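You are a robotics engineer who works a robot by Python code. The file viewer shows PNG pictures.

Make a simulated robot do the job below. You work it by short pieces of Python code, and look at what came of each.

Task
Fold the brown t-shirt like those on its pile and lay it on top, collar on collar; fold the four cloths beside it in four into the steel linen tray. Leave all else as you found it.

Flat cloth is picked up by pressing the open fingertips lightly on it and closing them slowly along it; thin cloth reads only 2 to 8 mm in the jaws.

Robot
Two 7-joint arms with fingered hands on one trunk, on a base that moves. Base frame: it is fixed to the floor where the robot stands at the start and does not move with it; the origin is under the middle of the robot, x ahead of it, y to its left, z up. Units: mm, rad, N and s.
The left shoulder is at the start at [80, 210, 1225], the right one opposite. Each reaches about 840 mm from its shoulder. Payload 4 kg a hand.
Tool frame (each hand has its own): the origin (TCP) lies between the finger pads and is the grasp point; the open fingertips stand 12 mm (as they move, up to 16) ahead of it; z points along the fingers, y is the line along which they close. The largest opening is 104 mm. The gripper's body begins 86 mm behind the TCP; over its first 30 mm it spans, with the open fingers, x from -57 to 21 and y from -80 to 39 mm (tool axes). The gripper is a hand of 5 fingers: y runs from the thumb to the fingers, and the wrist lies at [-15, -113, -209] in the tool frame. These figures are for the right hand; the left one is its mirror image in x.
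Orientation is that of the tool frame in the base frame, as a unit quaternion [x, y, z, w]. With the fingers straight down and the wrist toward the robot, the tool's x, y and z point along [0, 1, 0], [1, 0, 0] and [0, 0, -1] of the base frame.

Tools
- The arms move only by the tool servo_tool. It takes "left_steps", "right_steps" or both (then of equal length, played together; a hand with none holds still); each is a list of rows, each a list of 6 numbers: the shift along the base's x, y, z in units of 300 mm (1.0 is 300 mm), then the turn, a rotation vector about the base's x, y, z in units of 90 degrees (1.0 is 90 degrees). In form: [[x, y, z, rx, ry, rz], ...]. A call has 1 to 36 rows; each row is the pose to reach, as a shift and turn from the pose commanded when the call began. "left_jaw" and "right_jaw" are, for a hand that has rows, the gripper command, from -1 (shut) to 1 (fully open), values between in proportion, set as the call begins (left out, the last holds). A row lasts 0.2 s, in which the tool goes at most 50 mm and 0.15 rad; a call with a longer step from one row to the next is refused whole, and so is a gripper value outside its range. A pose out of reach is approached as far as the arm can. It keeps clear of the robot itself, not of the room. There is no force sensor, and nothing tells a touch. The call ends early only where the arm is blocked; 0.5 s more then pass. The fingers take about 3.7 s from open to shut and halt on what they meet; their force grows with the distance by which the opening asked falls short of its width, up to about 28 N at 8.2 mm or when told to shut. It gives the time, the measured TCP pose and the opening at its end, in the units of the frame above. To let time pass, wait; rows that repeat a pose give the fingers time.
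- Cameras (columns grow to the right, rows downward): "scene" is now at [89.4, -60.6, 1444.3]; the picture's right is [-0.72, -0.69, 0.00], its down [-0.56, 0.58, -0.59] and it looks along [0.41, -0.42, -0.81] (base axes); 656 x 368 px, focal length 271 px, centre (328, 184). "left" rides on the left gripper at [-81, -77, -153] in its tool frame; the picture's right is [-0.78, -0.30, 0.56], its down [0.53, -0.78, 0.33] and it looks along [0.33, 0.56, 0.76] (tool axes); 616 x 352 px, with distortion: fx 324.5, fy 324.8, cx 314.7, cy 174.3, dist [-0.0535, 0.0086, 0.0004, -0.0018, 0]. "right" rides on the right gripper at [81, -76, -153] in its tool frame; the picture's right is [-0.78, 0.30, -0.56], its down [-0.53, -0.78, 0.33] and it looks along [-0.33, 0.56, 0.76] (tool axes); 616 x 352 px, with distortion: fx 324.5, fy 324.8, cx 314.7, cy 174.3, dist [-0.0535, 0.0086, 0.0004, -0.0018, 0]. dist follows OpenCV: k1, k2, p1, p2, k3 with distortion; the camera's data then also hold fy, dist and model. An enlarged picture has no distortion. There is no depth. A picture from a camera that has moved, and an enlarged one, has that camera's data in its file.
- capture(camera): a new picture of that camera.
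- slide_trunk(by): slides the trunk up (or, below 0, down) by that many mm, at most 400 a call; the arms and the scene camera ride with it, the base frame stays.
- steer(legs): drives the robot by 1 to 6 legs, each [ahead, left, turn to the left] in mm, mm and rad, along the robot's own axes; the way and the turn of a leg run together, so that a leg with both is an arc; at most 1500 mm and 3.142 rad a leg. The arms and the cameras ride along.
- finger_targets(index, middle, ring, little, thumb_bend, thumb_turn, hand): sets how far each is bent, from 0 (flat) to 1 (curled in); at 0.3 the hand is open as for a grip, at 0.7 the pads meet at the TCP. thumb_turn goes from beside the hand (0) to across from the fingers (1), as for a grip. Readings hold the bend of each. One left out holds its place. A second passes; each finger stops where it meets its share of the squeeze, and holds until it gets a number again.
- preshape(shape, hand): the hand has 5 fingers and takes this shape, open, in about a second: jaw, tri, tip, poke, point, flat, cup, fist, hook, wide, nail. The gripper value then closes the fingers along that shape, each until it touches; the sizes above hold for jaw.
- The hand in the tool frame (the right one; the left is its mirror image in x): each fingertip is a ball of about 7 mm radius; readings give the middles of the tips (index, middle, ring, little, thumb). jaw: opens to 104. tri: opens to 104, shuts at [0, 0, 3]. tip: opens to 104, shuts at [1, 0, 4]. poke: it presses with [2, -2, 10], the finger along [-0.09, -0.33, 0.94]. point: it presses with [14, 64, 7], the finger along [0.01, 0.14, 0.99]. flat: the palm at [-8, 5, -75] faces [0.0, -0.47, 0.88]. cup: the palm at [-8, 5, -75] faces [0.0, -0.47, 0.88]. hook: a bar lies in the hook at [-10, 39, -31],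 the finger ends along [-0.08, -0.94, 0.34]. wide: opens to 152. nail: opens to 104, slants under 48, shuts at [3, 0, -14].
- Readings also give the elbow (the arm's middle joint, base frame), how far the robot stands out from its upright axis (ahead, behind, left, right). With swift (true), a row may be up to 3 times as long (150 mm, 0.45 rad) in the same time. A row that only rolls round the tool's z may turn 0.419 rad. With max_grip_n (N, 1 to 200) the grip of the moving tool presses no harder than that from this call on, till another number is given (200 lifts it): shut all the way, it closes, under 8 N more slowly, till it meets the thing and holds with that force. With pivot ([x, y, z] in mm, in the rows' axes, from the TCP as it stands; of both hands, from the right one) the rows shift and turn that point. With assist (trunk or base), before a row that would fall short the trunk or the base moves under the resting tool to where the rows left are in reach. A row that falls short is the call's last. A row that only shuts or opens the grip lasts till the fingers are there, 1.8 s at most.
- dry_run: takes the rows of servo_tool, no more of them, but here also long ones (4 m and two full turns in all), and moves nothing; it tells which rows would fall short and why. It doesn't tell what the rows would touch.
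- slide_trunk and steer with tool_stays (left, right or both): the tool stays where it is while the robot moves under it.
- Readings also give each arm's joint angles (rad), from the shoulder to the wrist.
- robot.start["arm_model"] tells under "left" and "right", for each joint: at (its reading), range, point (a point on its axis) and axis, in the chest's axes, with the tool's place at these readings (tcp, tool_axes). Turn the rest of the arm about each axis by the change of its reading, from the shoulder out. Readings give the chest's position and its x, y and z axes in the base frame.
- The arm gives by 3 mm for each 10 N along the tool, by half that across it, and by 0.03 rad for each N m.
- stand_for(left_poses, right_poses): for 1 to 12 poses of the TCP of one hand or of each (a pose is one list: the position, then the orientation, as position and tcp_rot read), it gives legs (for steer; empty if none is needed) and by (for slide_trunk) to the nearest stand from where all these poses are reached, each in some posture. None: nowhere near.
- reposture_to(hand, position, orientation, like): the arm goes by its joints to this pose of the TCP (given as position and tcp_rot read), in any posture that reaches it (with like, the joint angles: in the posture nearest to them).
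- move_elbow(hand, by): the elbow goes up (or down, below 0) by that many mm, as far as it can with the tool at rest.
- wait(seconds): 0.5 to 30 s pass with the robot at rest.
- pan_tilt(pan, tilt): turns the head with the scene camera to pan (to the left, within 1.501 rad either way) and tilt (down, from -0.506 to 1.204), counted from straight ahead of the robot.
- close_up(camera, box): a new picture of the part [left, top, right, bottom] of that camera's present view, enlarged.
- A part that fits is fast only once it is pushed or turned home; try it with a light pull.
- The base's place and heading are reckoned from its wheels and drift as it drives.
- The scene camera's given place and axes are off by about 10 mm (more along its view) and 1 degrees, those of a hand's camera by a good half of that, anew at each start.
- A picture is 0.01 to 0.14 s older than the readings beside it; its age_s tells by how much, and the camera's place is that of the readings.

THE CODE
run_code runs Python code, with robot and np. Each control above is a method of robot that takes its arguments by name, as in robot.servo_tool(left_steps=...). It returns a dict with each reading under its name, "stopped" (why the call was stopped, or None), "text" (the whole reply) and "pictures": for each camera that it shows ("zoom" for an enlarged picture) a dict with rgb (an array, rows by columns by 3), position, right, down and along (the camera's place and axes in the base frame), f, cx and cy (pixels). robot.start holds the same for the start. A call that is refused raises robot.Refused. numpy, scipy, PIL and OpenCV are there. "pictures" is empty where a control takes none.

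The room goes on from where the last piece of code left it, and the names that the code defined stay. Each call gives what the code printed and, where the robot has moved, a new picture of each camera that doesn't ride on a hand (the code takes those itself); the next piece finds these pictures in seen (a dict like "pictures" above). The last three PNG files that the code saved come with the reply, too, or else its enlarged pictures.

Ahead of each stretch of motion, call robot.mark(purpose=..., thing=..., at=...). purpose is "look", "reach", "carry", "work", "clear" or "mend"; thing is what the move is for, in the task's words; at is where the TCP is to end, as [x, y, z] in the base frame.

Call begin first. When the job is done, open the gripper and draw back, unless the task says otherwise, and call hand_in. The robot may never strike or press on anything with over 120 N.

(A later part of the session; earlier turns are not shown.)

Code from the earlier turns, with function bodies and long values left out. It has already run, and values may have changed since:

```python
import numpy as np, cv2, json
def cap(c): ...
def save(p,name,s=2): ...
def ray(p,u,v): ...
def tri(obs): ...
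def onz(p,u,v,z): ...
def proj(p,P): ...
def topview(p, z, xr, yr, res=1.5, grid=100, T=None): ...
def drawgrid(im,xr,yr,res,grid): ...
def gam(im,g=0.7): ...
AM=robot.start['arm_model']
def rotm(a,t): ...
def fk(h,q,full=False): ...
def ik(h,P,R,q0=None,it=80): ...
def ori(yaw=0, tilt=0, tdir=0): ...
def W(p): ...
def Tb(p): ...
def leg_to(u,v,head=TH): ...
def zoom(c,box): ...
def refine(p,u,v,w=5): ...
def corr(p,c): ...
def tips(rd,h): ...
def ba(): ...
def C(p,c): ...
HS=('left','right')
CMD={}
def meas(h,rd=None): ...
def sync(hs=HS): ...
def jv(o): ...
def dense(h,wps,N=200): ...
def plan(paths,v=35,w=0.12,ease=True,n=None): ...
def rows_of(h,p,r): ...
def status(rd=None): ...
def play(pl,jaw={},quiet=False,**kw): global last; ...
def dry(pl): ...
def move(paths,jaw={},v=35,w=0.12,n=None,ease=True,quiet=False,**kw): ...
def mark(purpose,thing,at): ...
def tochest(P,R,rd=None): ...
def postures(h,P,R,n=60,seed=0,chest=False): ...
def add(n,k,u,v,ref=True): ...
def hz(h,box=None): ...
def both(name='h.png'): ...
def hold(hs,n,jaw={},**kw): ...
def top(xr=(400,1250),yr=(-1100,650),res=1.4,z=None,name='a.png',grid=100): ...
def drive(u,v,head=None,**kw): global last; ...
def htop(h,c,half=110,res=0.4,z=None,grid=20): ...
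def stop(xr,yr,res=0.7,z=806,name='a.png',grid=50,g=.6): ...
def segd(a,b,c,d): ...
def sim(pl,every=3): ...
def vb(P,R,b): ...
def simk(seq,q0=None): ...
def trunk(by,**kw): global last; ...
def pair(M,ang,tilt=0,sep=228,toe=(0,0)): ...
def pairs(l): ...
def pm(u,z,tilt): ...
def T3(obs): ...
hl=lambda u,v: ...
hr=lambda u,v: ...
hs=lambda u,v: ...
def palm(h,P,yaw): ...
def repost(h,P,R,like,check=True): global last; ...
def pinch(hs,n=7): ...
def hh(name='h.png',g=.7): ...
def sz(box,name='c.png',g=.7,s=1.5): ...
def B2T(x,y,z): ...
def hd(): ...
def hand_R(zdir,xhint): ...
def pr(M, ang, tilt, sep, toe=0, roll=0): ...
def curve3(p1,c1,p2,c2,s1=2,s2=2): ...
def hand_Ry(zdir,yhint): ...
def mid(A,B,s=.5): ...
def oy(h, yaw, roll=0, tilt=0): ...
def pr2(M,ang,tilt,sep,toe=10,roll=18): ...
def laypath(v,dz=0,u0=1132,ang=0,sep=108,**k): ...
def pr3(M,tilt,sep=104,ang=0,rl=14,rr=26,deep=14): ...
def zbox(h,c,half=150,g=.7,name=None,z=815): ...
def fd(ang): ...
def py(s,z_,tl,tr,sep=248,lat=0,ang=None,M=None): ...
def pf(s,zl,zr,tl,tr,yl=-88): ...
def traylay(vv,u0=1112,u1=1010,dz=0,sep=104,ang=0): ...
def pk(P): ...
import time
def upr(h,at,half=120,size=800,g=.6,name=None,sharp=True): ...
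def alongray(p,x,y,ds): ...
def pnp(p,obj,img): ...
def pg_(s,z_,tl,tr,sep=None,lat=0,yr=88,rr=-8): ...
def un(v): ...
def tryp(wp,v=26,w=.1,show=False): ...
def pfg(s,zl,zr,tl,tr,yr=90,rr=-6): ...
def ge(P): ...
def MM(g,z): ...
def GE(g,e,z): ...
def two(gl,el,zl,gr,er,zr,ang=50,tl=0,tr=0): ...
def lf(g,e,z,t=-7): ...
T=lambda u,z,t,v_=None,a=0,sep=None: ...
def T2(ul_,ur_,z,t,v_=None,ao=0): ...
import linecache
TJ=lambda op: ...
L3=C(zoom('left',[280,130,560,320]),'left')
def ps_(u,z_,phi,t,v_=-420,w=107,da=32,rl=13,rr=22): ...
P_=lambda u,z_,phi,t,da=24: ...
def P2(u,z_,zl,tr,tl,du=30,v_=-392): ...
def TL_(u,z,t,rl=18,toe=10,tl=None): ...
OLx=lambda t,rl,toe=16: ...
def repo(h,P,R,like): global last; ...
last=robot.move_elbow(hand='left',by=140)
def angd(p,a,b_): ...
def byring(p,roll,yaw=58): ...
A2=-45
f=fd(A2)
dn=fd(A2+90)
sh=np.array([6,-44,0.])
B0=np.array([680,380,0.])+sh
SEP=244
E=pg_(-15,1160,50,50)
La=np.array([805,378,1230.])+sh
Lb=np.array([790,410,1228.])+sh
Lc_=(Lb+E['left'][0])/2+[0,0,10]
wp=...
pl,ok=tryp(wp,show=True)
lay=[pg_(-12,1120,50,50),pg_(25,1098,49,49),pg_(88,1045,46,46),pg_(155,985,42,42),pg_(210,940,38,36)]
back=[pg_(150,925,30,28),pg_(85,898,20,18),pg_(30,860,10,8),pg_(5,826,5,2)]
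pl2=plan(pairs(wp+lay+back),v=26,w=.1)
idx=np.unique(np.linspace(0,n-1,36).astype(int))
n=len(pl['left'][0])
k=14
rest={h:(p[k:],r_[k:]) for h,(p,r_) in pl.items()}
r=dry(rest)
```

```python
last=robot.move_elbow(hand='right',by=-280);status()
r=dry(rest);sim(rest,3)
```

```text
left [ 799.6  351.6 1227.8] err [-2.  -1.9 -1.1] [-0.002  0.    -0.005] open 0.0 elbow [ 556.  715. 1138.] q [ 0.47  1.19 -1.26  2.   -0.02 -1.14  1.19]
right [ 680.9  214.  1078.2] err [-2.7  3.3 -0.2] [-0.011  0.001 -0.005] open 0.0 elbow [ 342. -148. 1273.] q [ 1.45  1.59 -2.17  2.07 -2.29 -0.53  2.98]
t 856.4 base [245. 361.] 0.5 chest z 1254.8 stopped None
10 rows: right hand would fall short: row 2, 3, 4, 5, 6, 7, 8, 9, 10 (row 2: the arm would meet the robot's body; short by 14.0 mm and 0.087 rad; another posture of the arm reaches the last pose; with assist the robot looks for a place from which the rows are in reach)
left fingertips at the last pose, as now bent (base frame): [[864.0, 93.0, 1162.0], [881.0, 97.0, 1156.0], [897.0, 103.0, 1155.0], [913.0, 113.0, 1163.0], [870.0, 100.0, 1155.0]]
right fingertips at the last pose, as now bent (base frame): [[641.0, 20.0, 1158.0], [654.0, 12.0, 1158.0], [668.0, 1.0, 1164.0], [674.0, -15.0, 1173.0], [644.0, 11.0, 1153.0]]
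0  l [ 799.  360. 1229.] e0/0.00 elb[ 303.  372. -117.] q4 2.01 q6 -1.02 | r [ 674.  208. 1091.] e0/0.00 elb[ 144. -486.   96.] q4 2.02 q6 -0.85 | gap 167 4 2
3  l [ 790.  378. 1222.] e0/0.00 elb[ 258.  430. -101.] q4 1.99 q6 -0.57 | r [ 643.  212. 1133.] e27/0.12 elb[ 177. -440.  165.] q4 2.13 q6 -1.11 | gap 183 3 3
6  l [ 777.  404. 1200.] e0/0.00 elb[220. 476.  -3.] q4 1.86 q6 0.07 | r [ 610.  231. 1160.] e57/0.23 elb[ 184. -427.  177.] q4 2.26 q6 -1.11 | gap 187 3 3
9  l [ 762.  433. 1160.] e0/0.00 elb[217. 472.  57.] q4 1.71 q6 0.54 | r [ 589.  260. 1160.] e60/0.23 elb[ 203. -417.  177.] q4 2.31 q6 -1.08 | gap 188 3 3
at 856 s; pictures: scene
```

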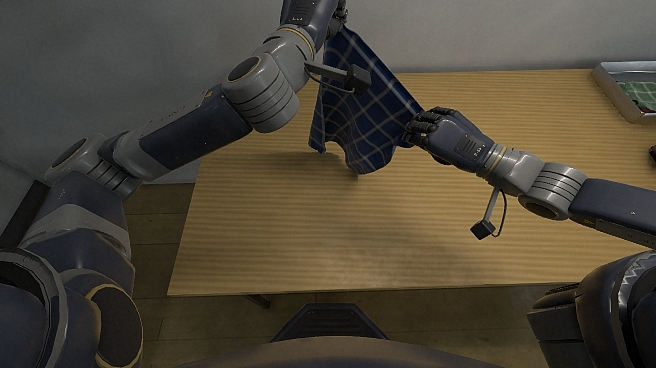

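```python
def simq(pl,every=2,q0=None,show=True,dz=0):
    q={h:np.array(last[h+'_joint angles']) for h in HS} if q0 is None else {h:q0[h].copy() for h in HS};n=len(next(iter(pl.values()))[0]);worst=0
    for i in range(n):
        txt=''
        for h in pl:
            Pc,Rc=tochest(pl[h][0][i]-[0,0,dz],pl[h][1][i].as_matrix());q[h],ep,er,pts=ik(h,Pc,Rc,q[h]);worst=max(worst,ep)
            txt+=f' {h[0]} e{ep:.0f} elb{pts[3].round(0)} q{q[h].round(2)} |'
        if show and (i%every==0 or i==n-1): print(i,txt)
    return q,worst
q=np.array(last['right_joint angles']);p_,r_,pts,axs=fk('right',q,True);print('forearm',axs[4].round(2),'hand axis',axs[6].round(2),'wrist',pts[5].round(0))
PRc=CMD['right'][0]
for o in [(88,-15,30),(95,-10,25),(88,-20,15),(95,0,35)]:
    R=oy('right',*o);print(o,(R@[0,.6,.8]).round(2));simq(plan({'right':[(PRc,R)]},w=.08),every=30)
```

```text
forearm [ 0.67  0.55 -0.5 ] hand axis [ 0.62  0.78 -0.04] wrist [ 288. -327. -128.]
(88, -15, 30) [ 0.24  0.9  -0.37]
0  r e0 elb[ 121. -502.   53.] q[ 1.37  1.7  -2.23  2.03 -2.19 -0.63  2.98] |
7  r e49 elb[ 218. -409.  175.] q[ 0.91  2.13 -2.55  2.07 -1.85 -0.78  2.98] |
(95, -10, 25) [ 0.06  0.89 -0.46]
0  r e0 elb[ 120. -502.   51.] q[ 1.37  1.7  -2.22  2.03 -2.2  -0.63  2.98] |
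10  r e71 elb[ 229. -401.  175.] q[ 0.86  2.14 -2.55  2.07 -1.92 -0.71  2.98] |
(88, -20, 15) [ 0.3   0.76 -0.57]
0  r e0 elb[ 115. -504.   45.] q[ 1.39  1.68 -2.2   2.04 -2.22 -0.6   2.98] |
9  r e45 elb[ 200. -421.  175.] q[ 0.99  2.14 -2.33  2.11 -1.87 -0.4   2.98] |
(95, 0, 35) [-0.08  0.95 -0.31]
0  r e0 elb[ 121. -502.   51.] q[ 1.37  1.7  -2.23  2.03 -2.2  -0.64  2.98] |
12  r e97 elb[ 239. -413.  151.] q[ 0.86  2.04 -2.55  2.08 -1.91 -0.77  2.98] |
at 856 s; pictures: none, as the robot has not moved
```

```python
def fromchest(p):
    ax=np.array([last['chest x axis'],last['chest y axis'],last['chest z axis']]) if 'chest x axis' in last else None
    return ax
print([k for k in last if 'chest' in k])
q0=np.array(last['right_joint angles']);Lch=tochest(*CMD['left'])[0]
cands={'same':CMD['right'],'mid':(CMD['right'][0]+[-10,20,20],oy('right',86,-25,45)),'close':(CMD['right'][0]+[10,50,30],oy('right',87,-18,45))}
for nm,(P,R) in cands.items():
    Pc,Rc=tochest(P,R)
    for like in ([1.3,0.7,-1.0,2.1,1.0,-0.8,-0.3],[1.0,0.5,-0.6,2.1,1.2,-1.0,-0.5]):
        q1,ep,er,pts=ik('right',Pc,Rc,like)
        tr=np.array([fk('right',q0+(q1-q0)*s)[0] for s in np.linspace(0,1,9)])
        print(nm,q1.round(2),round(ep),'elb',pts[3].round(0),'dist',np.linalg.norm(tr-Lch,axis=1).round(0),'mid dev',(tr[4]-tr[0]).round(0))
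```

```text
['chest position', 'chest axes']
same [ 1.81  0.36 -1.49  2.04  1.69 -1.12 -1.55] 0 elb [  35. -304. -281.] dist [238. 215. 278. 361. 419. 434. 402. 329. 239.] mid dev [  77. -234.  -37.]
same [ 1.19  0.08 -0.69  2.04  1.5  -1.41 -1.54] 0 elb [  70. -223. -300.] dist [238. 169. 228. 312. 363. 371. 344. 293. 239.] mid dev [ 120. -217.   77.]
mid [ 1.44  0.62 -1.25  1.92  1.91 -1.17 -1.31] 0 elb [  82. -378. -248.] dist [238. 201. 257. 334. 386. 395. 362. 296. 220.] mid dev [ 117. -216.   -1.]
mid [ 1.09  0.36 -0.73  1.92  1.68 -1.46 -1.25] 0 elb [ 110. -298. -285.] dist [238. 171. 228. 310. 358. 361. 326. 271. 220.] mid dev [ 140. -211.   77.]
close [ 1.19  0.75 -1.17  1.81  1.97 -1.13 -1.23] 0 elb [ 135. -401. -223.] dist [238. 196. 242. 312. 357. 362. 328. 262. 187.] mid dev [ 146. -191.   14.]
close [ 0.94  0.53 -0.76  1.81  1.74 -1.38 -1.16] 0 elb [ 150. -331. -265.] dist [238. 170. 219. 293. 336. 336. 299. 241. 187.] mid dev [ 163. -187.   80.]
at 856 s; pictures: none, as the robot has not moved
```

```python
def sweep(h,q,P,R,dzs=-300):
    Pc,Rc=tochest(P,R);lo,hi=np.array(AM[h]['range']).T;z0=fk(h,q,True)[2][3][2];q=q.copy();mn=9
    for k in range(400):
        p,r,pts,axs=fk(h,q,True)
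        if pts[3][2]<z0+dzs: break
        J=np.vstack([np.cross(axs,p-pts).T/300,axs.T]);nv=np.linalg.svd(J)[2][-1]
        dz=fk(h,q+1e-3*nv,True)[2][3][2]-pts[3][2]
        q2=ik(h,Pc,Rc,q-np.sign(dz)*0.03*nv)[0]
        if (q2>hi-.03).any() and k>0 and ((q2>hi-.03)&(q2>=q-1e-3)).any() or ((q2<lo+.03)&(q2<=q+1e-3)).any(): break
        q=q2;mn=min(mn,abs(q[5]))
    return q,fk(h,q,True)[2][3].round(0),round(mn,2)
PRc=CMD['right'][0]
for dp,o in [([0,0,0],(66,-55,10)),([25,30,0],(66,-55,12)),([25,30,0],(72,-50,10)),([40,50,0],(70,-55,20)),([25,30,0],(60,-45,5)),([40,60,10],(72,-45,15))]:
    P=PRc+dp;R=oy('right',*o);q,w_=simq(plan({'right':[(P,R)]},w=.06),show=False)
    q2,el,mn=sweep('right',q['right'],P,R,-260)
    print(dp,o,round(w_),q['right'].round(2),'->',q2.round(2),el,mn,np.linalg.norm(P-CMD['left'][0]).round())
```

```text
[0, 0, 0] (66, -55, 10) 0 [ 1.48  0.64 -1.76  2.43 -2.84  1.    2.53] -> [ 1.82  0.13 -1.88  2.43 -2.78  1.18  1.97] [  49. -248. -296.] 1.01 239.0
[25, 30, 0] (66, -55, 12) 4 [ 0.75  0.05 -0.88  2.34 -2.84  1.14  1.96] -> [ 0.75  0.05 -0.88  2.34 -2.84  1.14  1.96] [  70. -222. -300.] 9 210.0
[25, 30, 0] (72, -50, 10) 0 [ 1.2   1.06 -1.64  2.3  -2.66  0.87  2.86] -> [-0.01  0.17 -0.01  2.3  -2.68  1.38  1.87] [ 108. -209. -299.] 0.88 210.0
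[40, 50, 0] (70, -55, 20) 0 [ 1.33  0.49 -1.67  2.27 -2.84  0.81  2.48] -> [-0.41  0.01  0.3   2.27 -2.7   0.99  1.89] [  61. -210. -300.] 0.81 193.0
[25, 30, 0] (60, -45, 5) 0 [ 0.92  0.96 -1.43  2.29 -2.75  1.33  2.98] -> [ 0.83  0.69 -1.25  2.29 -2.83  1.43  2.72] [ 191. -359. -234.] 1.34 210.0
[40, 60, 10] (72, -45, 15) 0 [ 1.07  1.09 -1.54  2.22 -2.57  0.86  2.95] -> [-0.08  0.27 -0.    2.22 -2.66  1.4   2.  ] [ 140. -204. -294.] 0.87 181.0
at 856 s; pictures: none, as the robot has not moved
```

```python
plS=pl
def sub(pl,ix): return {h:(p[ix],r_[ix]) for h,(p,r_) in pl.items()}
for kk in (8,6,4):
    rv=sub(plS,np.arange(12,kk-1,-1));q,w_=simq({'right':rv['right']},show=False)
    q2,el,mn=sweep('right',q['right'],rv['right'][0][-1],rv['right'][1][-1].as_matrix(),-200)
    print(kk,round(w_),q['right'].round(2),'->',q2.round(2),el,mn)
    q['right']=q2
    fw=sub(plS,np.arange(kk+1,24));q3,w3=simq({'right':fw['right']},q0=q,show=False);print('   fwd',round(w3),q3['right'].round(2),fk('right',q3['right'],True)[2][3].round(0))
```

```text
8 0 [ 1.67  0.77 -2.08  2.06 -2.47  0.08  2.27] -> [ 1.83  0.59 -2.08  2.06 -1.9   0.26  1.56] [  16. -373. -244.] 0.08
   fwd 0 [ 1.51  1.09 -1.48  2.04 -0.65  1.01  1.86] [  75. -475. -140.]
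6 0 [ 1.78  0.45 -2.12  2.05 -2.73  0.32  2.14] -> [ 1.83  0.42 -2.14  2.05 -2.65  0.33  2.03] [  29. -332. -269.] 0.32
   fwd 60 [ 0.99  2.14 -2.54  2.31 -1.88 -1.08  2.98] [ 202. -417.  177.]
4 11 [ 1.84  0.2  -2.13  1.98 -2.84  0.45  1.9 ] -> [ 1.85  0.2  -2.13  1.98 -2.83  0.45  1.89] [  43. -271. -292.] 0.45
   fwd 60 [ 0.99  2.14 -2.54  2.31 -1.88 -1.08  2.98] [ 202. -417.  177.]
at 856 s; pictures: none, as the robot has not moved
```

```python
def planfrom(start,wps,**kw):
    sv=dict(CMD);CMD.update(start)
    try: return plan(pairs(wps),**kw)
    finally: CMD.update(sv)
Lnow=CMD['left']
for dp,o in [([25,30,0],(72,-50,10)),([20,25,-10],(74,-52,16)),([40,60,10],(72,-45,15))]:
    P=PRc+dp;R=oy('right',*o);p1=plan({'right':[(P,R)]},w=.06);q,w_=simq(p1,show=False)
    r=robot.dry_run(right_steps=rows_of('right',*p1['right']));print(dp,o,round(w_),q['right'].round(2),r['text'].split('\n')[0][:150])
    for dzs in (-120,-220):
        q2,el,mn=sweep('right',q['right'],P,R,dzs);qq=dict(q);qq['right']=q2
        p2=planfrom({'right':(P,R)},wp[2:]+lay+back,v=26,w=.1)
        print('  ',dzs,q2.round(2),el);q3,w3=simq({'right':p2['right']},q0=qq,every=8,show=(dzs==-220 and dp[0]==25));print('   worst',round(w3),q3['right'].round(2))
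```

```text
[25, 30, 0] (72, -50, 10) 0 [ 1.2   1.06 -1.64  2.3  -2.66  0.87  2.86] every row is in reach
   -120 [ 1.13  0.5  -1.32  2.3  -2.6   1.16  2.28] [ 120. -343. -266.]
   worst 0 [ 1.61  0.31 -1.77  1.78 -2.21  1.42  1.77]
   -220 [-0.01  0.17 -0.01  2.3  -2.68  1.38  1.87] [ 108. -209. -299.]
0  r e0 elb[ 116. -209. -298.] q[ 0.01  0.19  0.01  2.3  -2.62  1.43  1.87] |
8  r e0 elb[ 197. -231. -275.] q[ 0.24  0.48  0.31  2.1  -1.71  1.9   2.18] |
16  r e0 elb[ 143. -214. -293.] q[ 0.18  0.28  0.34  1.99 -1.45  1.93  2.19] |
24  r e0 elb[ 185. -289. -269.] q[ 0.63  0.53 -0.09  1.28 -1.61  1.98  1.65] |
32  r e0 elb[ 154. -272. -284.] q[ 0.64  0.4  -0.24  1.43 -1.94  1.89  1.53] |
39  r e0 elb[  53. -204. -299.] q[ 0.53 -0.02 -0.42  1.78 -2.46  1.65  1.55] |
   worst 0 [ 0.53 -0.02 -0.42  1.78 -2.46  1.65  1.55]
[20, 25, -10] (74, -52, 16) 0 [ 1.42  0.91 -1.77  2.3  -2.65  0.67  2.68] every row is in reach
   -120 [ 1.32  0.05 -1.26  2.3  -2.48  1.18  1.77] [  62. -223. -299.]
   worst 0 [ 1.67  0.23 -1.75  1.78 -2.27  1.48  1.72]
   -220 [-0.02  0.02  0.1   2.3  -2.48  1.21  1.73] [  64. -207. -300.]
   worst 0 [ 0.54 -0.02 -0.43  1.78 -2.46  1.65  1.55]
[40, 60, 10] (72, -45, 15) 0 [ 1.07  1.09 -1.54  2.22 -2.57  0.86  2.95] every row is in reach
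   -120 [ 0.9   0.54 -1.14  2.22 -2.56  1.17  2.4 ] [ 156. -336. -261.]
   worst 0 [ 1.77  0.13 -1.78  1.78 -2.34  1.55  1.66]
   -220 [-0.08  0.27 -0.    2.22 -2.66  1.4   2.  ] [ 140. -204. -294.]
   worst 0 [ 0.53 -0.02 -0.43  1.78 -2.46  1.65  1.55]
at 857 s; pictures: scene
```

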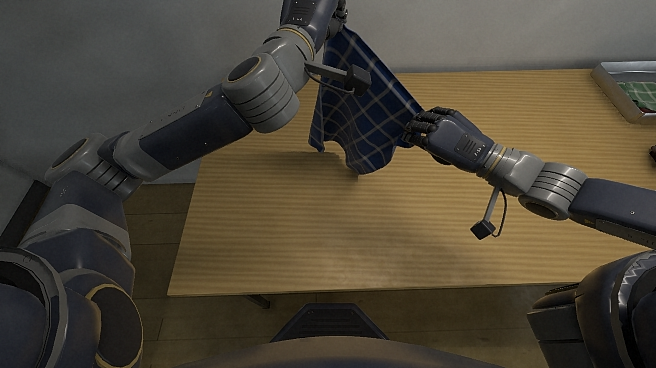

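```python
mark('mend','blue cloth',PRc+[20,25,-10])
move({'right':[(PRc+[20,25,-10],oy('right',74,-52,16))]},w=.07)
print(last['right_joint angles'])
```

```text
left [ 801.3  353.5 1228.3] err [-0.3  0.  -0.6] [-0.001 -0.001  0.002] open 0.0 elbow [ 556.  714. 1138.] q [ 0.47  1.2  -1.26  2.   -0.02 -1.15  1.19]
right [ 702.5  238.4 1068.1] err [-1.2  2.7 -0.3] [-0.008 -0.    -0.006] open 0.0 elbow [ 328.  -54. 1034.] q [ 1.44  0.74 -1.72  2.31 -2.6   0.78  2.48]
t 859.9 base [245. 361.] 0.5 chest z 1253.4 stopped None
[1.443, 0.738, -1.724, 2.314, -2.601, 0.78, 2.484]
at 860 s; pictures: scene
```

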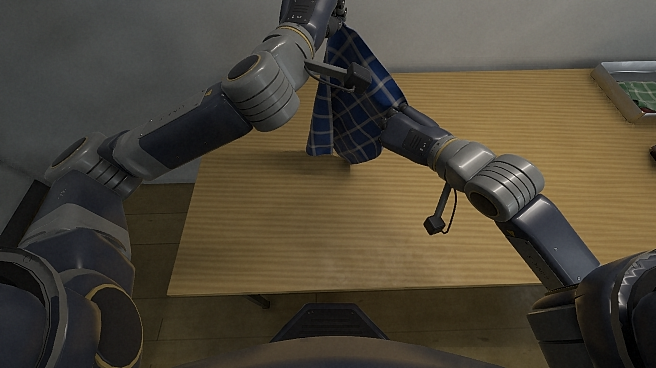

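```python
p2=plan(pairs(wp[2:]+lay+back),v=26,w=.1)
q3,w3=simq(p2,every=4);print(w3)
ql_,el,mn=sweep('left',np.array(last['left_joint angles']),*CMD['left'],-90);print(ql_.round(2),el)
q3,w3=simq({'left':p2['left']},q0={'left':ql_,'right':np.array(last['right_joint angles'])},every=6);print(w3)
print(np.linalg.norm(p2['left'][0]-p2['right'][0],axis=1).round(0))
```

```text
0  l e0 elb[ 315.  357. -115.] q[ 0.48  1.2  -1.26  1.99  0.   -1.11  1.18] | r e0 elb[  84. -428. -205.] q[ 1.45  0.81 -1.69  2.3  -2.47  0.74  2.47] |
4  l e0 elb[ 286.  397. -112.] q[ 0.66  1.21 -1.28  1.99  0.21 -0.8   1.09] | r e0 elb[  71. -479. -131.] q[ 1.52  1.12 -1.5   2.24 -1.52  0.64  2.17] |
8  l e0 elb[249. 445. -82.] q[ 0.87  1.3  -1.39  1.95  0.5  -0.41  0.98] | r e0 elb[  66. -465. -157.] q[ 1.54  1.03 -1.35  2.1  -0.99  0.93  1.95] |
12  l e0 elb[215. 478.  24.] q[ 1.03  1.64 -1.71  1.83  0.75  0.21  0.98] | r e0 elb[  67. -452. -176.] q[ 1.54  0.95 -1.36  2.02 -0.78  1.12  1.93] |
16  l e0 elb[233. 469.  18.] q[ 0.97  1.61 -1.96  1.65  0.64  0.53  0.97] | r e0 elb[  64. -438. -194.] q[ 1.55  0.87 -1.5   1.97 -0.84  1.17  1.84] |
20  l e0 elb[298. 415. -17.] q[ 0.69  1.49 -1.98  1.37  0.64  0.49  0.97] | r e0 elb[  94. -442. -189.] q[ 1.42  0.9  -1.44  1.63 -0.82  1.33  1.65] |
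24  l e0 elb[345. 343. -44.] q[ 0.4   1.39 -2.03  1.02  0.64  0.54  1.05] | r e0 elb[ 134. -443. -180.] q[ 1.26  0.94 -1.39  1.26 -0.82  1.45  1.44] |
28  l e0 elb[369. 240. -72.] q[ 0.04  1.29 -2.14  0.48  0.61  0.68  1.28] | r e0 elb[ 187. -439. -160.] q[ 1.05  1.02 -1.36  0.88 -0.85  1.53  1.25] |
32  l e0 elb[361. 311. -23.] q[ 0.29  1.45 -2.29  0.94  0.57  0.5   1.35] | r e0 elb[ 125. -450. -173.] q[ 1.3   0.95 -1.6   1.44 -1.13  1.22  1.51] |
36  l e0 elb[358. 321.   6.] q[ 0.33  1.54 -2.49  1.1   0.54  0.46  1.48] | r e0 elb[ 118. -455. -167.] q[ 1.34  0.96 -1.88  1.75 -1.51  0.93  1.84] |
39  l e0 elb[359. 317.  -7.] q[ 0.32  1.49 -2.55  1.08  0.44  0.46  1.58] | r e0 elb[ 136. -450. -170.] q[ 1.26  0.94 -2.02  1.79 -1.79  0.82  2.07] |
0.25170808130567485
[ 0.24  0.85 -0.88  1.99 -0.09 -1.12  0.75] [ 285.  279. -207.]
0  l e0 elb[ 284.  282. -207.] q[ 0.26  0.85 -0.88  1.99 -0.06 -1.1   0.74] |
6  l e0 elb[ 255.  340. -206.] q[ 0.56  0.85 -0.93  1.97  0.52 -0.8   0.44] |
12  l e0 elb[ 209.  412. -182.] q[ 0.92  0.95 -1.11  1.83  1.6  -0.63 -0.37] |
18  l e0 elb[ 213.  373. -215.] q[ 0.79  0.8  -1.11  1.52  1.88 -0.77 -0.92] |
24  l e0 elb[ 278.  306. -203.] q[ 0.37  0.86 -1.    1.02  1.99 -0.69 -1.18] |
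30  l e0 elb[ 305.  281. -184.] q[ 0.22  0.94 -1.05  0.77  1.97 -0.69 -1.13] |
36  l e0 elb[ 267.  359. -181.] q[ 0.58  0.93 -1.42  1.1   1.67 -0.79 -0.65] |
39  l e0 elb[ 260.  363. -184.] q[ 0.61  0.91 -1.48  1.07  1.63 -0.82 -0.63] |
0.2815067707630278
[219. 215. 211. 209. 209. 210. 213. 217. 222. 228. 235. 242. 245. 244. 244. 244. 244. 244. 244. 244. 244. 244. 244. 244. 244. 244. 244. 244. 244. 244. 244.
 244. 244. 244. 244. 244. 244. 244. 244. 244.]
at 860 s; pictures: none, as the robot has not moved
```

```python
last=robot.move_elbow(hand='left',by=-95);status()
pl,ok=tryp(wp[2:],v=24,w=.1);q3,w3=simq(pl,every=5)
if ok and w3<3:
    mark('work','blue cloth (spread)',E['right'][0]);play(pl);time.sleep(1.5)
    ps=sz([190,40,510,300],'s.png',s=2,g=.6);hh();print(last['left_fingertips'],last['right_fingertips'])
```

```text
left [ 800.9  353.3 1228.2] err [-0.7 -0.1 -0.7] [-0.    -0.     0.001] open 0.0 elbow [ 524.  641. 1046.] q [ 0.25  0.84 -0.88  2.   -0.09 -1.12  0.75]
right [ 701.7  237.8 1067.7] err [-2.   2.1 -0.7] [-0.008 -0.    -0.006] open 0.0 elbow [ 326.  -54. 1035.] q [ 1.45  0.74 -1.73  2.31 -2.6   0.78  2.48]
t 863.1 base [245. 361.] 0.5 chest z 1254.3 stopped None
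15 every row is in reach
0  l e0 elb[ 283.  283. -208.] q[ 0.27  0.85 -0.88  1.99 -0.05 -1.1   0.74] | r e0 elb[  84. -428. -205.] q[ 1.45  0.81 -1.69  2.3  -2.47  0.74  2.47] |
5  l e0 elb[ 260.  332. -207.] q[ 0.52  0.85 -0.92  1.98  0.43 -0.83  0.5 ] | r e0 elb[  67. -477. -135.] q[ 1.54  1.11 -1.45  2.2  -1.3   0.72  2.05] |
10  l e0 elb[ 224.  398. -186.] q[ 0.83  0.93 -1.09  1.9   1.19 -0.59 -0.  ] | r e0 elb[  66. -454. -173.] q[ 1.54  0.97 -1.34  2.01 -0.82  1.08  1.91] |
14  l e0 elb[ 195.  407. -196.] q[ 0.95  0.89 -1.08  1.71  1.89 -0.83 -0.73] | r e0 elb[  79. -455. -173.] q[ 1.49  0.97 -1.39  2.05 -0.78  1.1   1.97] |
left [ 761.   433.4 1159.8] err [-0.6  0.5 -0.2] [ 0.001 -0.001  0.001] open 0.0 elbow [ 433.  763. 1053.] q [ 0.95  0.87 -1.06  1.72  1.87 -0.85 -0.72]
right [ 587.6  263.8 1159.5] err [-1.5  3.4 -0.5] [-0.008 -0.008 -0.01 ] open 0.0 elbow [ 321.  -88. 1073.] q [ 1.49  0.93 -1.37  2.07 -0.83  1.1   2.  ]
t 867.1 base [245. 361.] 0.5 chest z 1255.0 stopped None
[[-7.2, 7.9, 5.2], [10.8, 2.4, 6.9], [26.8, -0.7, 1.0], [43.0, 0.7, -12.4], [1.0, -1.2, 3.1]] [[6.4, 2.1, 3.8], [-10.1, 1.2, 5.3], [-26.7, 0.2, -0.7], [-42.4, -0.2, -13.4], [-1.9, -3.8, 3.1]]
at 869 s; pictures: scene, s.png, h.png
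```

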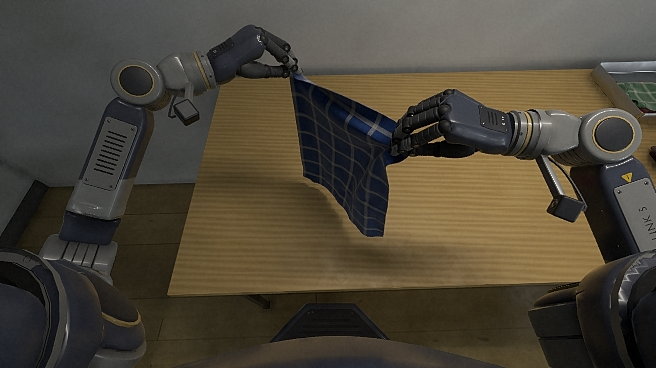

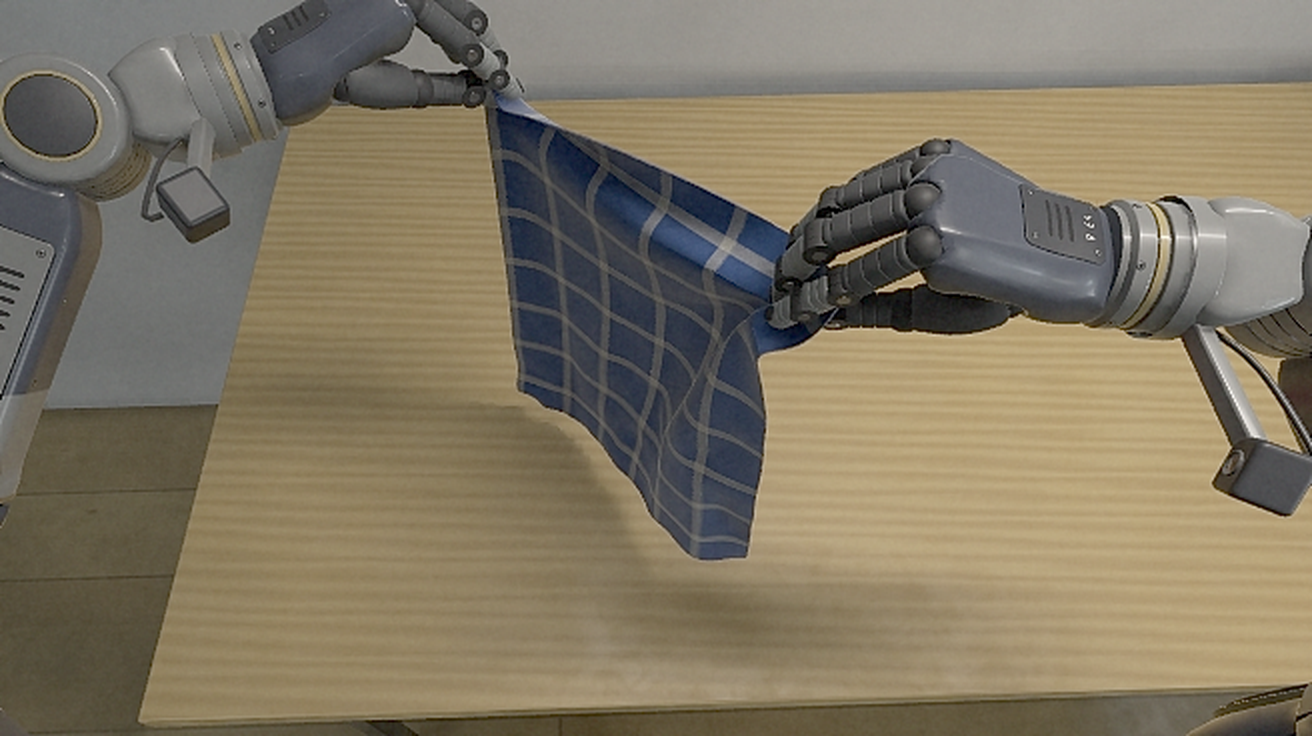

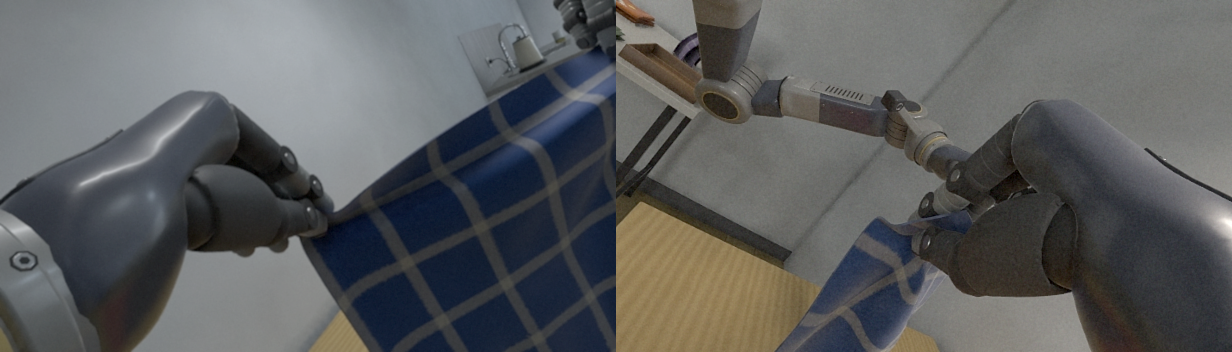

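```python
for a,h in [((519,391),'left'),((747,556),'right')]:
    print(a,[(Tb(onz(ps,a[0]/2,a[1]/2,z_)).round(0).tolist(),np.linalg.norm(Tb(onz(ps,a[0]/2,a[1]/2,z_))-meas(h)[0]).round()) for z_ in (815,830,845,860)])
print(Tb(onz(ps,519/2,405/2,800.5)).round(0))
pz=sz([360,105,440,175],'s.png',s=2,g=.6);ur=upr('right',meas('right')[0],60,name='r.png');ul=upr('left',meas('right')[0]+[30,30,0],90,name='l.png')
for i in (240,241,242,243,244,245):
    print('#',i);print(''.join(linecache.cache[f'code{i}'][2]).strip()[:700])
```

```text
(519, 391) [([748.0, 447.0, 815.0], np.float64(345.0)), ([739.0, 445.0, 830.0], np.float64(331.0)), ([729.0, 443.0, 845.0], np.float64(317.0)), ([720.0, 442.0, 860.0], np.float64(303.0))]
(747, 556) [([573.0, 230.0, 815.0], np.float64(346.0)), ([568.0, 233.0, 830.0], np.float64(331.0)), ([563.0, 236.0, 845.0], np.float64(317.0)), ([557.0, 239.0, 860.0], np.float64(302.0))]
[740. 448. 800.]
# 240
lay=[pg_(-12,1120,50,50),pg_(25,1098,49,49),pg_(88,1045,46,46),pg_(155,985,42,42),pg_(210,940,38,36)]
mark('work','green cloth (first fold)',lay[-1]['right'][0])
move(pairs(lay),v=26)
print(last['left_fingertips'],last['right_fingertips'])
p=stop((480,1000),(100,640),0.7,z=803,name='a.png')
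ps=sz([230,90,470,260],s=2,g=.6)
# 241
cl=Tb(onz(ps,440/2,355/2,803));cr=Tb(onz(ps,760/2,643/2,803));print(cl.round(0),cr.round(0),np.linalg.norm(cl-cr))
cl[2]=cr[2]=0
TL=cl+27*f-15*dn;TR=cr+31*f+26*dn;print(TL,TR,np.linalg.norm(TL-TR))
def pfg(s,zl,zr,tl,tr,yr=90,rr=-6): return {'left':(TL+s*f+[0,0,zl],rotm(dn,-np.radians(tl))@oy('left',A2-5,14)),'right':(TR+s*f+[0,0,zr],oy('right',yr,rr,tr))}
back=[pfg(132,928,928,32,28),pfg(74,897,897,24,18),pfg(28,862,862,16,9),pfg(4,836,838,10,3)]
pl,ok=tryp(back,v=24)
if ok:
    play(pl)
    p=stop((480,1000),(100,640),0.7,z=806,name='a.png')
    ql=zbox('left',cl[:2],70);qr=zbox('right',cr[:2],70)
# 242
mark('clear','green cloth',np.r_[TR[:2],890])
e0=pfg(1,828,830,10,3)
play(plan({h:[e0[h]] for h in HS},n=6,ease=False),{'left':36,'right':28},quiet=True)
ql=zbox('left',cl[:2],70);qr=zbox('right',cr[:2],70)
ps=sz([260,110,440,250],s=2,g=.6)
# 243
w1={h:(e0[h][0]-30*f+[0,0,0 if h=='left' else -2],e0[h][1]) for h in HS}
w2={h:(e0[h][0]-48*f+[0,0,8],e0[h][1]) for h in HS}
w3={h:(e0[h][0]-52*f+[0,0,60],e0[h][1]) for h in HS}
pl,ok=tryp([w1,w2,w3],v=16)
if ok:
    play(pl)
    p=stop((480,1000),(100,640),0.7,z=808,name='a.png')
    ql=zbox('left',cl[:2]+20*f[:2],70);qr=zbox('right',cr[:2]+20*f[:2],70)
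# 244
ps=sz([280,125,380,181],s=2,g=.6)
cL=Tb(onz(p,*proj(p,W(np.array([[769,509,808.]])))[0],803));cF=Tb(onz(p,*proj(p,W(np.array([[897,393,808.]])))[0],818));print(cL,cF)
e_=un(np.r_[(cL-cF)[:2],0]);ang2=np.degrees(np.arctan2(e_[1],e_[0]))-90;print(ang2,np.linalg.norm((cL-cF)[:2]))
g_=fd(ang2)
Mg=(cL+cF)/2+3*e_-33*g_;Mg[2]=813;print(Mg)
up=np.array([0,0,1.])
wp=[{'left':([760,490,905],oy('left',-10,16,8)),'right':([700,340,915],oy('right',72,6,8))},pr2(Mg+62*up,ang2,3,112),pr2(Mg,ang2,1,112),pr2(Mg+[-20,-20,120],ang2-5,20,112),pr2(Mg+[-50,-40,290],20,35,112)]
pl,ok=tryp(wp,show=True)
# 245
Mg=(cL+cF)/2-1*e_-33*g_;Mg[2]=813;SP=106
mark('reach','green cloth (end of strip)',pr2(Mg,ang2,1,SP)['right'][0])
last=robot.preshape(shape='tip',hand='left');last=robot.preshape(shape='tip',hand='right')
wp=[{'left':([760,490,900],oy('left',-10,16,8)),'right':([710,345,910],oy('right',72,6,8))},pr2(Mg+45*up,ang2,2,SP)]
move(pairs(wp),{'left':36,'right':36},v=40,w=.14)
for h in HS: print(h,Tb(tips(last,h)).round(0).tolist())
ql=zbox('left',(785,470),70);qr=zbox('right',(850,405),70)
at 870 s; pictures: s.png, r.png, l.png
```

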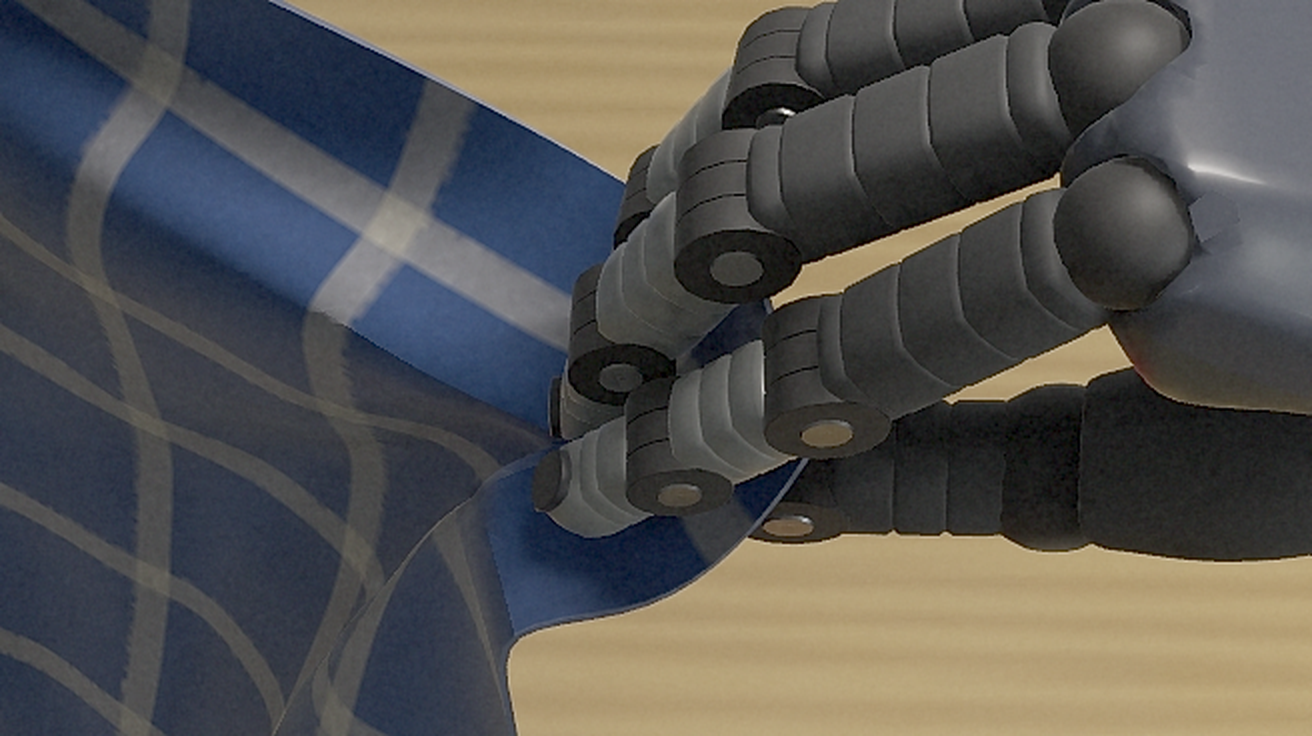

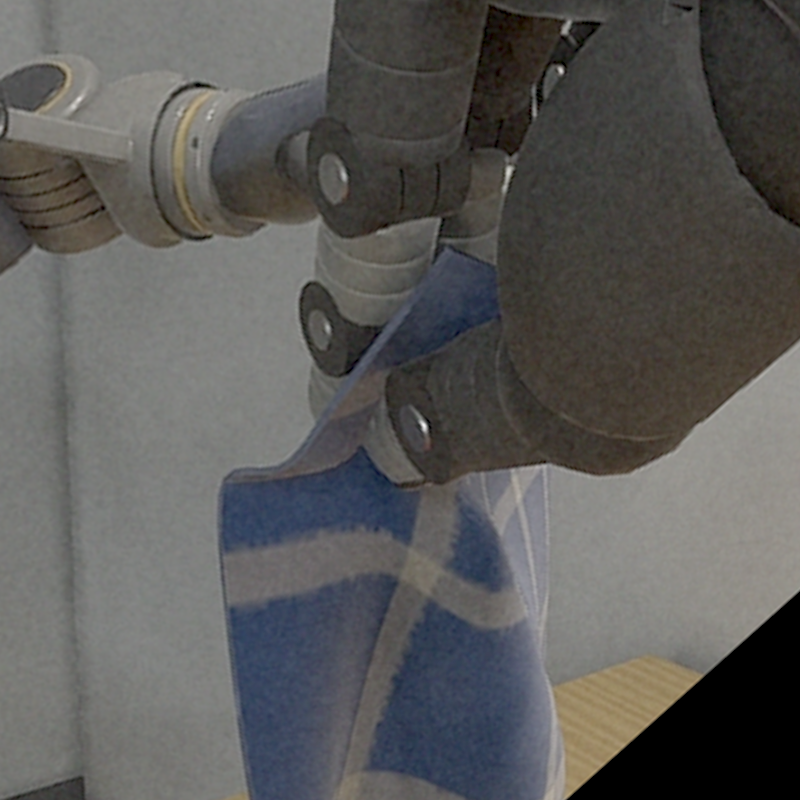

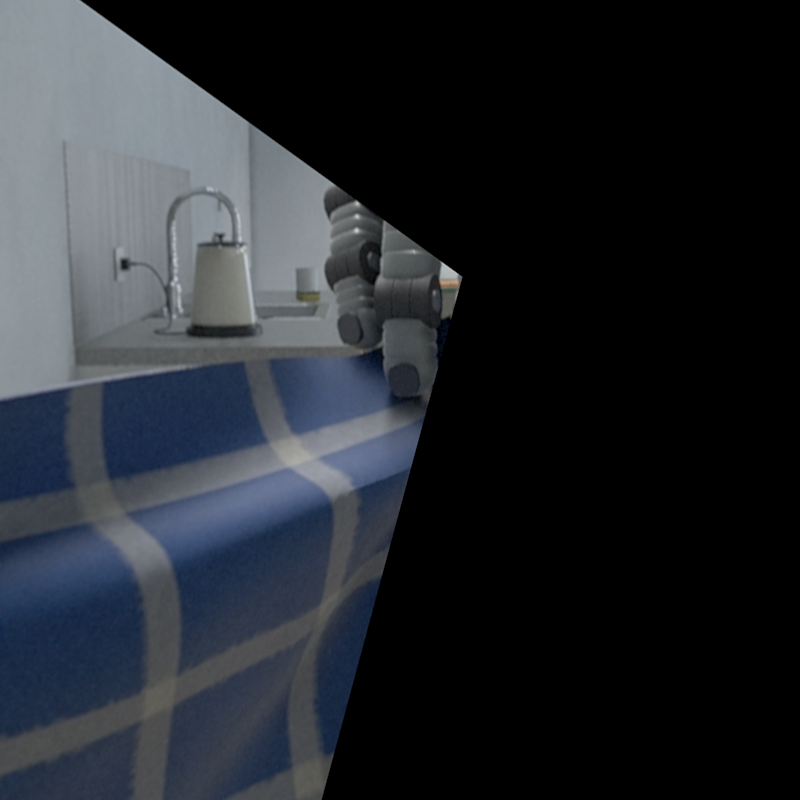

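```python
def offR(w_,ds,dz):
    w_=dict(w_);w_['right']=(w_['right'][0]+ds*f+[0,0,dz],w_['right'][1]);return w_
lay=[offR(pg_(-12,1121,50,50),0,-13),offR(pg_(25,1099,49,49),-2,-13),offR(pg_(88,1046,46,46),-6,-11),offR(pg_(155,985,42,42),-9,-9),offR(pg_(210,940,38,36),-10,-7)]
pl,ok=tryp(lay,v=26);q3,w3=simq(pl,every=6)
if ok and w3<3:
    mark('work','blue cloth (first fold)',lay[-1]['right'][0]);play(pl)
    print(last['left_fingertips'],last['right_fingertips'])
    p=stop((480,1000),(60,600),0.7,z=803,name='a.png');ps=sz([230,90,470,260],'s.png',s=2,g=.6)
```

```text
16 every row is in reach
0  l e0 elb[ 192.  399. -205.] q[ 0.95  0.85 -1.07  1.71  1.87 -0.85 -0.75] | r e0 elb[  75. -443. -188.] q[ 1.5   0.9  -1.4   2.03 -0.83  1.14  1.96] |
6  l e0 elb[ 229.  357. -215.] q[ 0.69  0.8  -1.08  1.41  1.88 -0.75 -0.97] | r e0 elb[  85. -432. -201.] q[ 1.45  0.84 -1.45  1.67 -0.86  1.33  1.66] |
12  l e0 elb[ 296.  279. -196.] q[ 0.23  0.9  -0.93  0.83  2.04 -0.7  -1.27] | r e0 elb[ 147. -437. -183.] q[ 1.19  0.92 -1.37  1.13 -0.87  1.48  1.37] |
15  l e0 elb[ 323.  227. -173.] q[ 0.01  1.   -0.83  0.46  2.14 -0.74 -1.45] | r e0 elb[ 180. -435. -170.] q[ 1.07  0.98 -1.35  0.9  -0.88  1.53  1.26] |
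left [920.8 273.5 940.3] err [ 0.1 -0.2  0.3] [0.001 0.001 0.003] open 0.0 elbow [ 560.  592. 1077.] q [ 0.02  0.98 -0.81  0.51  2.1  -0.73 -1.41]
right [739.2 111.  932.2] err [-2.   2.7 -0.8] [-0.004 -0.008  0.   ] open 0.0 elbow [ 417.  -76. 1083.] q [ 1.09  0.98 -1.37  0.95 -0.89  1.5   1.26]
t 874.8 base [245. 361.] 0.5 chest z 1254.6 stopped None
[[-7.2, 7.9, 5.2], [10.8, 2.4, 6.9], [26.8, -0.7, 1.0], [43.0, 0.7, -12.4], [0.7, 0.1, 2.5]] [[7.2, 3.0, 4.4], [-10.1, 1.2, 5.3], [-26.7, 0.2, -0.7], [-42.4, -0.2, -13.4], [0.1, -4.7, 2.7]]
at 875 s; pictures: scene, a.png, s.png
```

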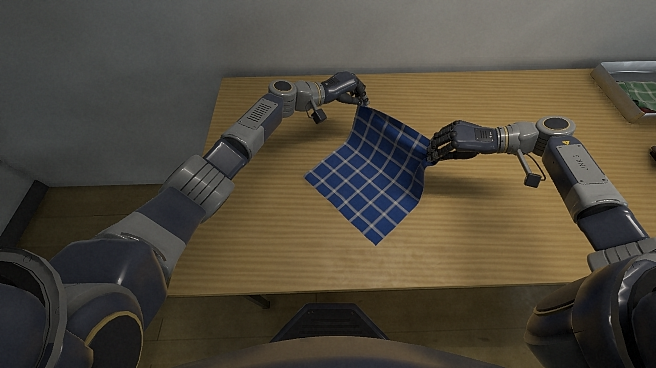

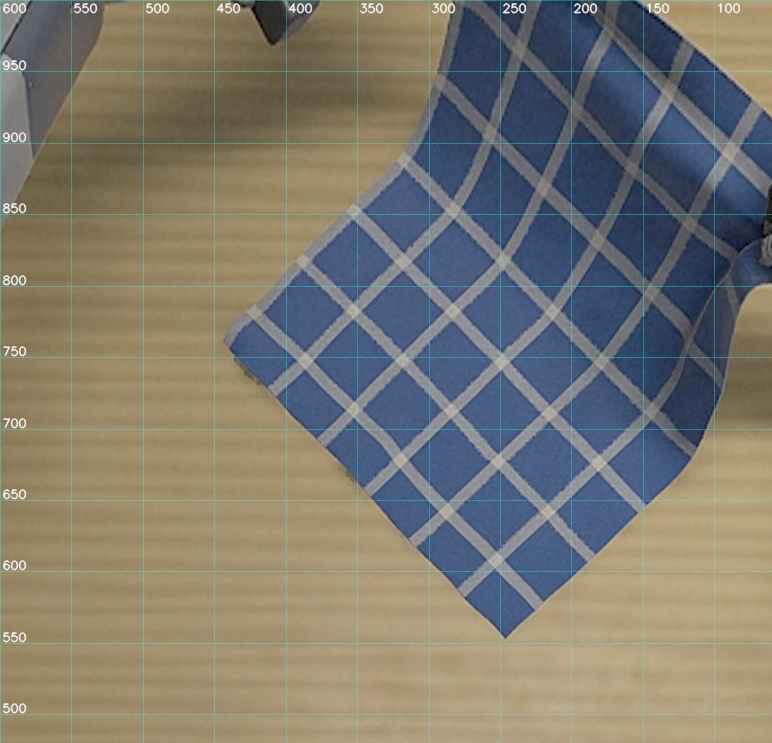

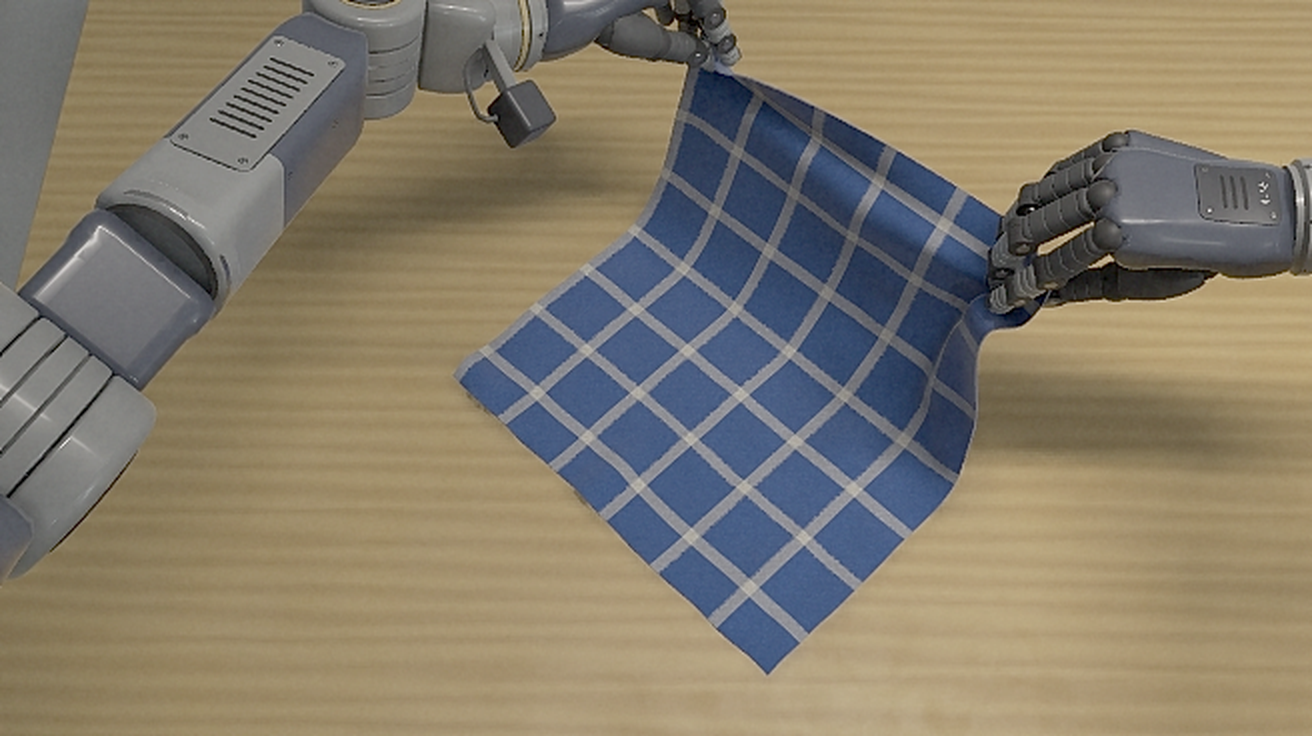

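```python
cl=Tb(onz(ps,454/2,375/2,803));cr=Tb(onz(ps,768/2,673/2,803));print(cl.round(0),cr.round(0),np.linalg.norm(cl-cr),np.degrees(np.arctan2(*(cl-cr)[[1,0]])))
cl[2]=cr[2]=0
TL=cl+27*f-16*dn;TR=cr+41*f+25*dn+[1.5,-3,0];print(TL,TR,np.linalg.norm(TL-TR))
back=[pfg(130,927,920,32,28),pfg(73,896,890,24,18),pfg(28,862,858,16,9),pfg(4,836,837,10,3)]
pl,ok=tryp(back,v=24);q3,w3=simq(pl,every=6)
if ok and w3<3:
    play(pl)
    p=stop((480,1000),(60,600),0.7,z=806,name='a.png')
    ql=upr('left',np.r_[cl[:2]+15*f[:2],810],70,name='l.png');qr=upr('right',np.r_[cr[:2]+25*f[:2]+20*dn[:2],810],70,name='r.png')
```

```text
[761. 443. 803.] [554. 246. 803.] 286.00193204423186 43.60569591001865
[768.871 412.648   0.   ] [602.167 231.487   0.   ] 246.19024631737386
12 every row is in reach
0  l e0 elb[ 315.  240. -182.] q[ 0.06  0.96 -0.85  0.57  2.07 -0.71 -1.37] | r e0 elb[ 175. -438. -169.] q[ 1.09  0.98 -1.37  0.95 -0.89  1.51  1.28] |
6  l e0 elb[ 253.  341. -208.] q[ 0.55  0.82 -1.28  1.15  1.64 -0.65 -0.8 ] | r e0 elb[ 118. -448. -177.] q[ 1.32  0.93 -1.67  1.51 -1.24  1.21  1.56] |
11  l e0 elb[ 235.  366. -205.] q[ 0.69  0.83 -1.46  1.21  1.48 -0.76 -0.61] | r e0 elb[ 128. -450. -172.] q[ 1.29  0.93 -1.95  1.76 -1.68  0.94  1.95] |
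left [770.3 410.4 836.3] err [-1.4  0.6  0.3] [-0.005  0.002  0.002] open 0.0 elbow [ 476.  732. 1055.] q [ 0.71  0.85 -1.5   1.22  1.51 -0.74 -0.6 ]
right [603.3 233.9 837.8] err [-1.7  5.2  0.8] [ 0.003 -0.007  0.005] open 0.0 elbow [ 369.  -88. 1078.] q [ 1.3   0.92 -1.95  1.77 -1.7   0.94  1.96]
t 877.7 base [245. 361.] 0.5 chest z 1254.5 stopped None
at 878 s; pictures: scene, a.png, l.png, r.png
```

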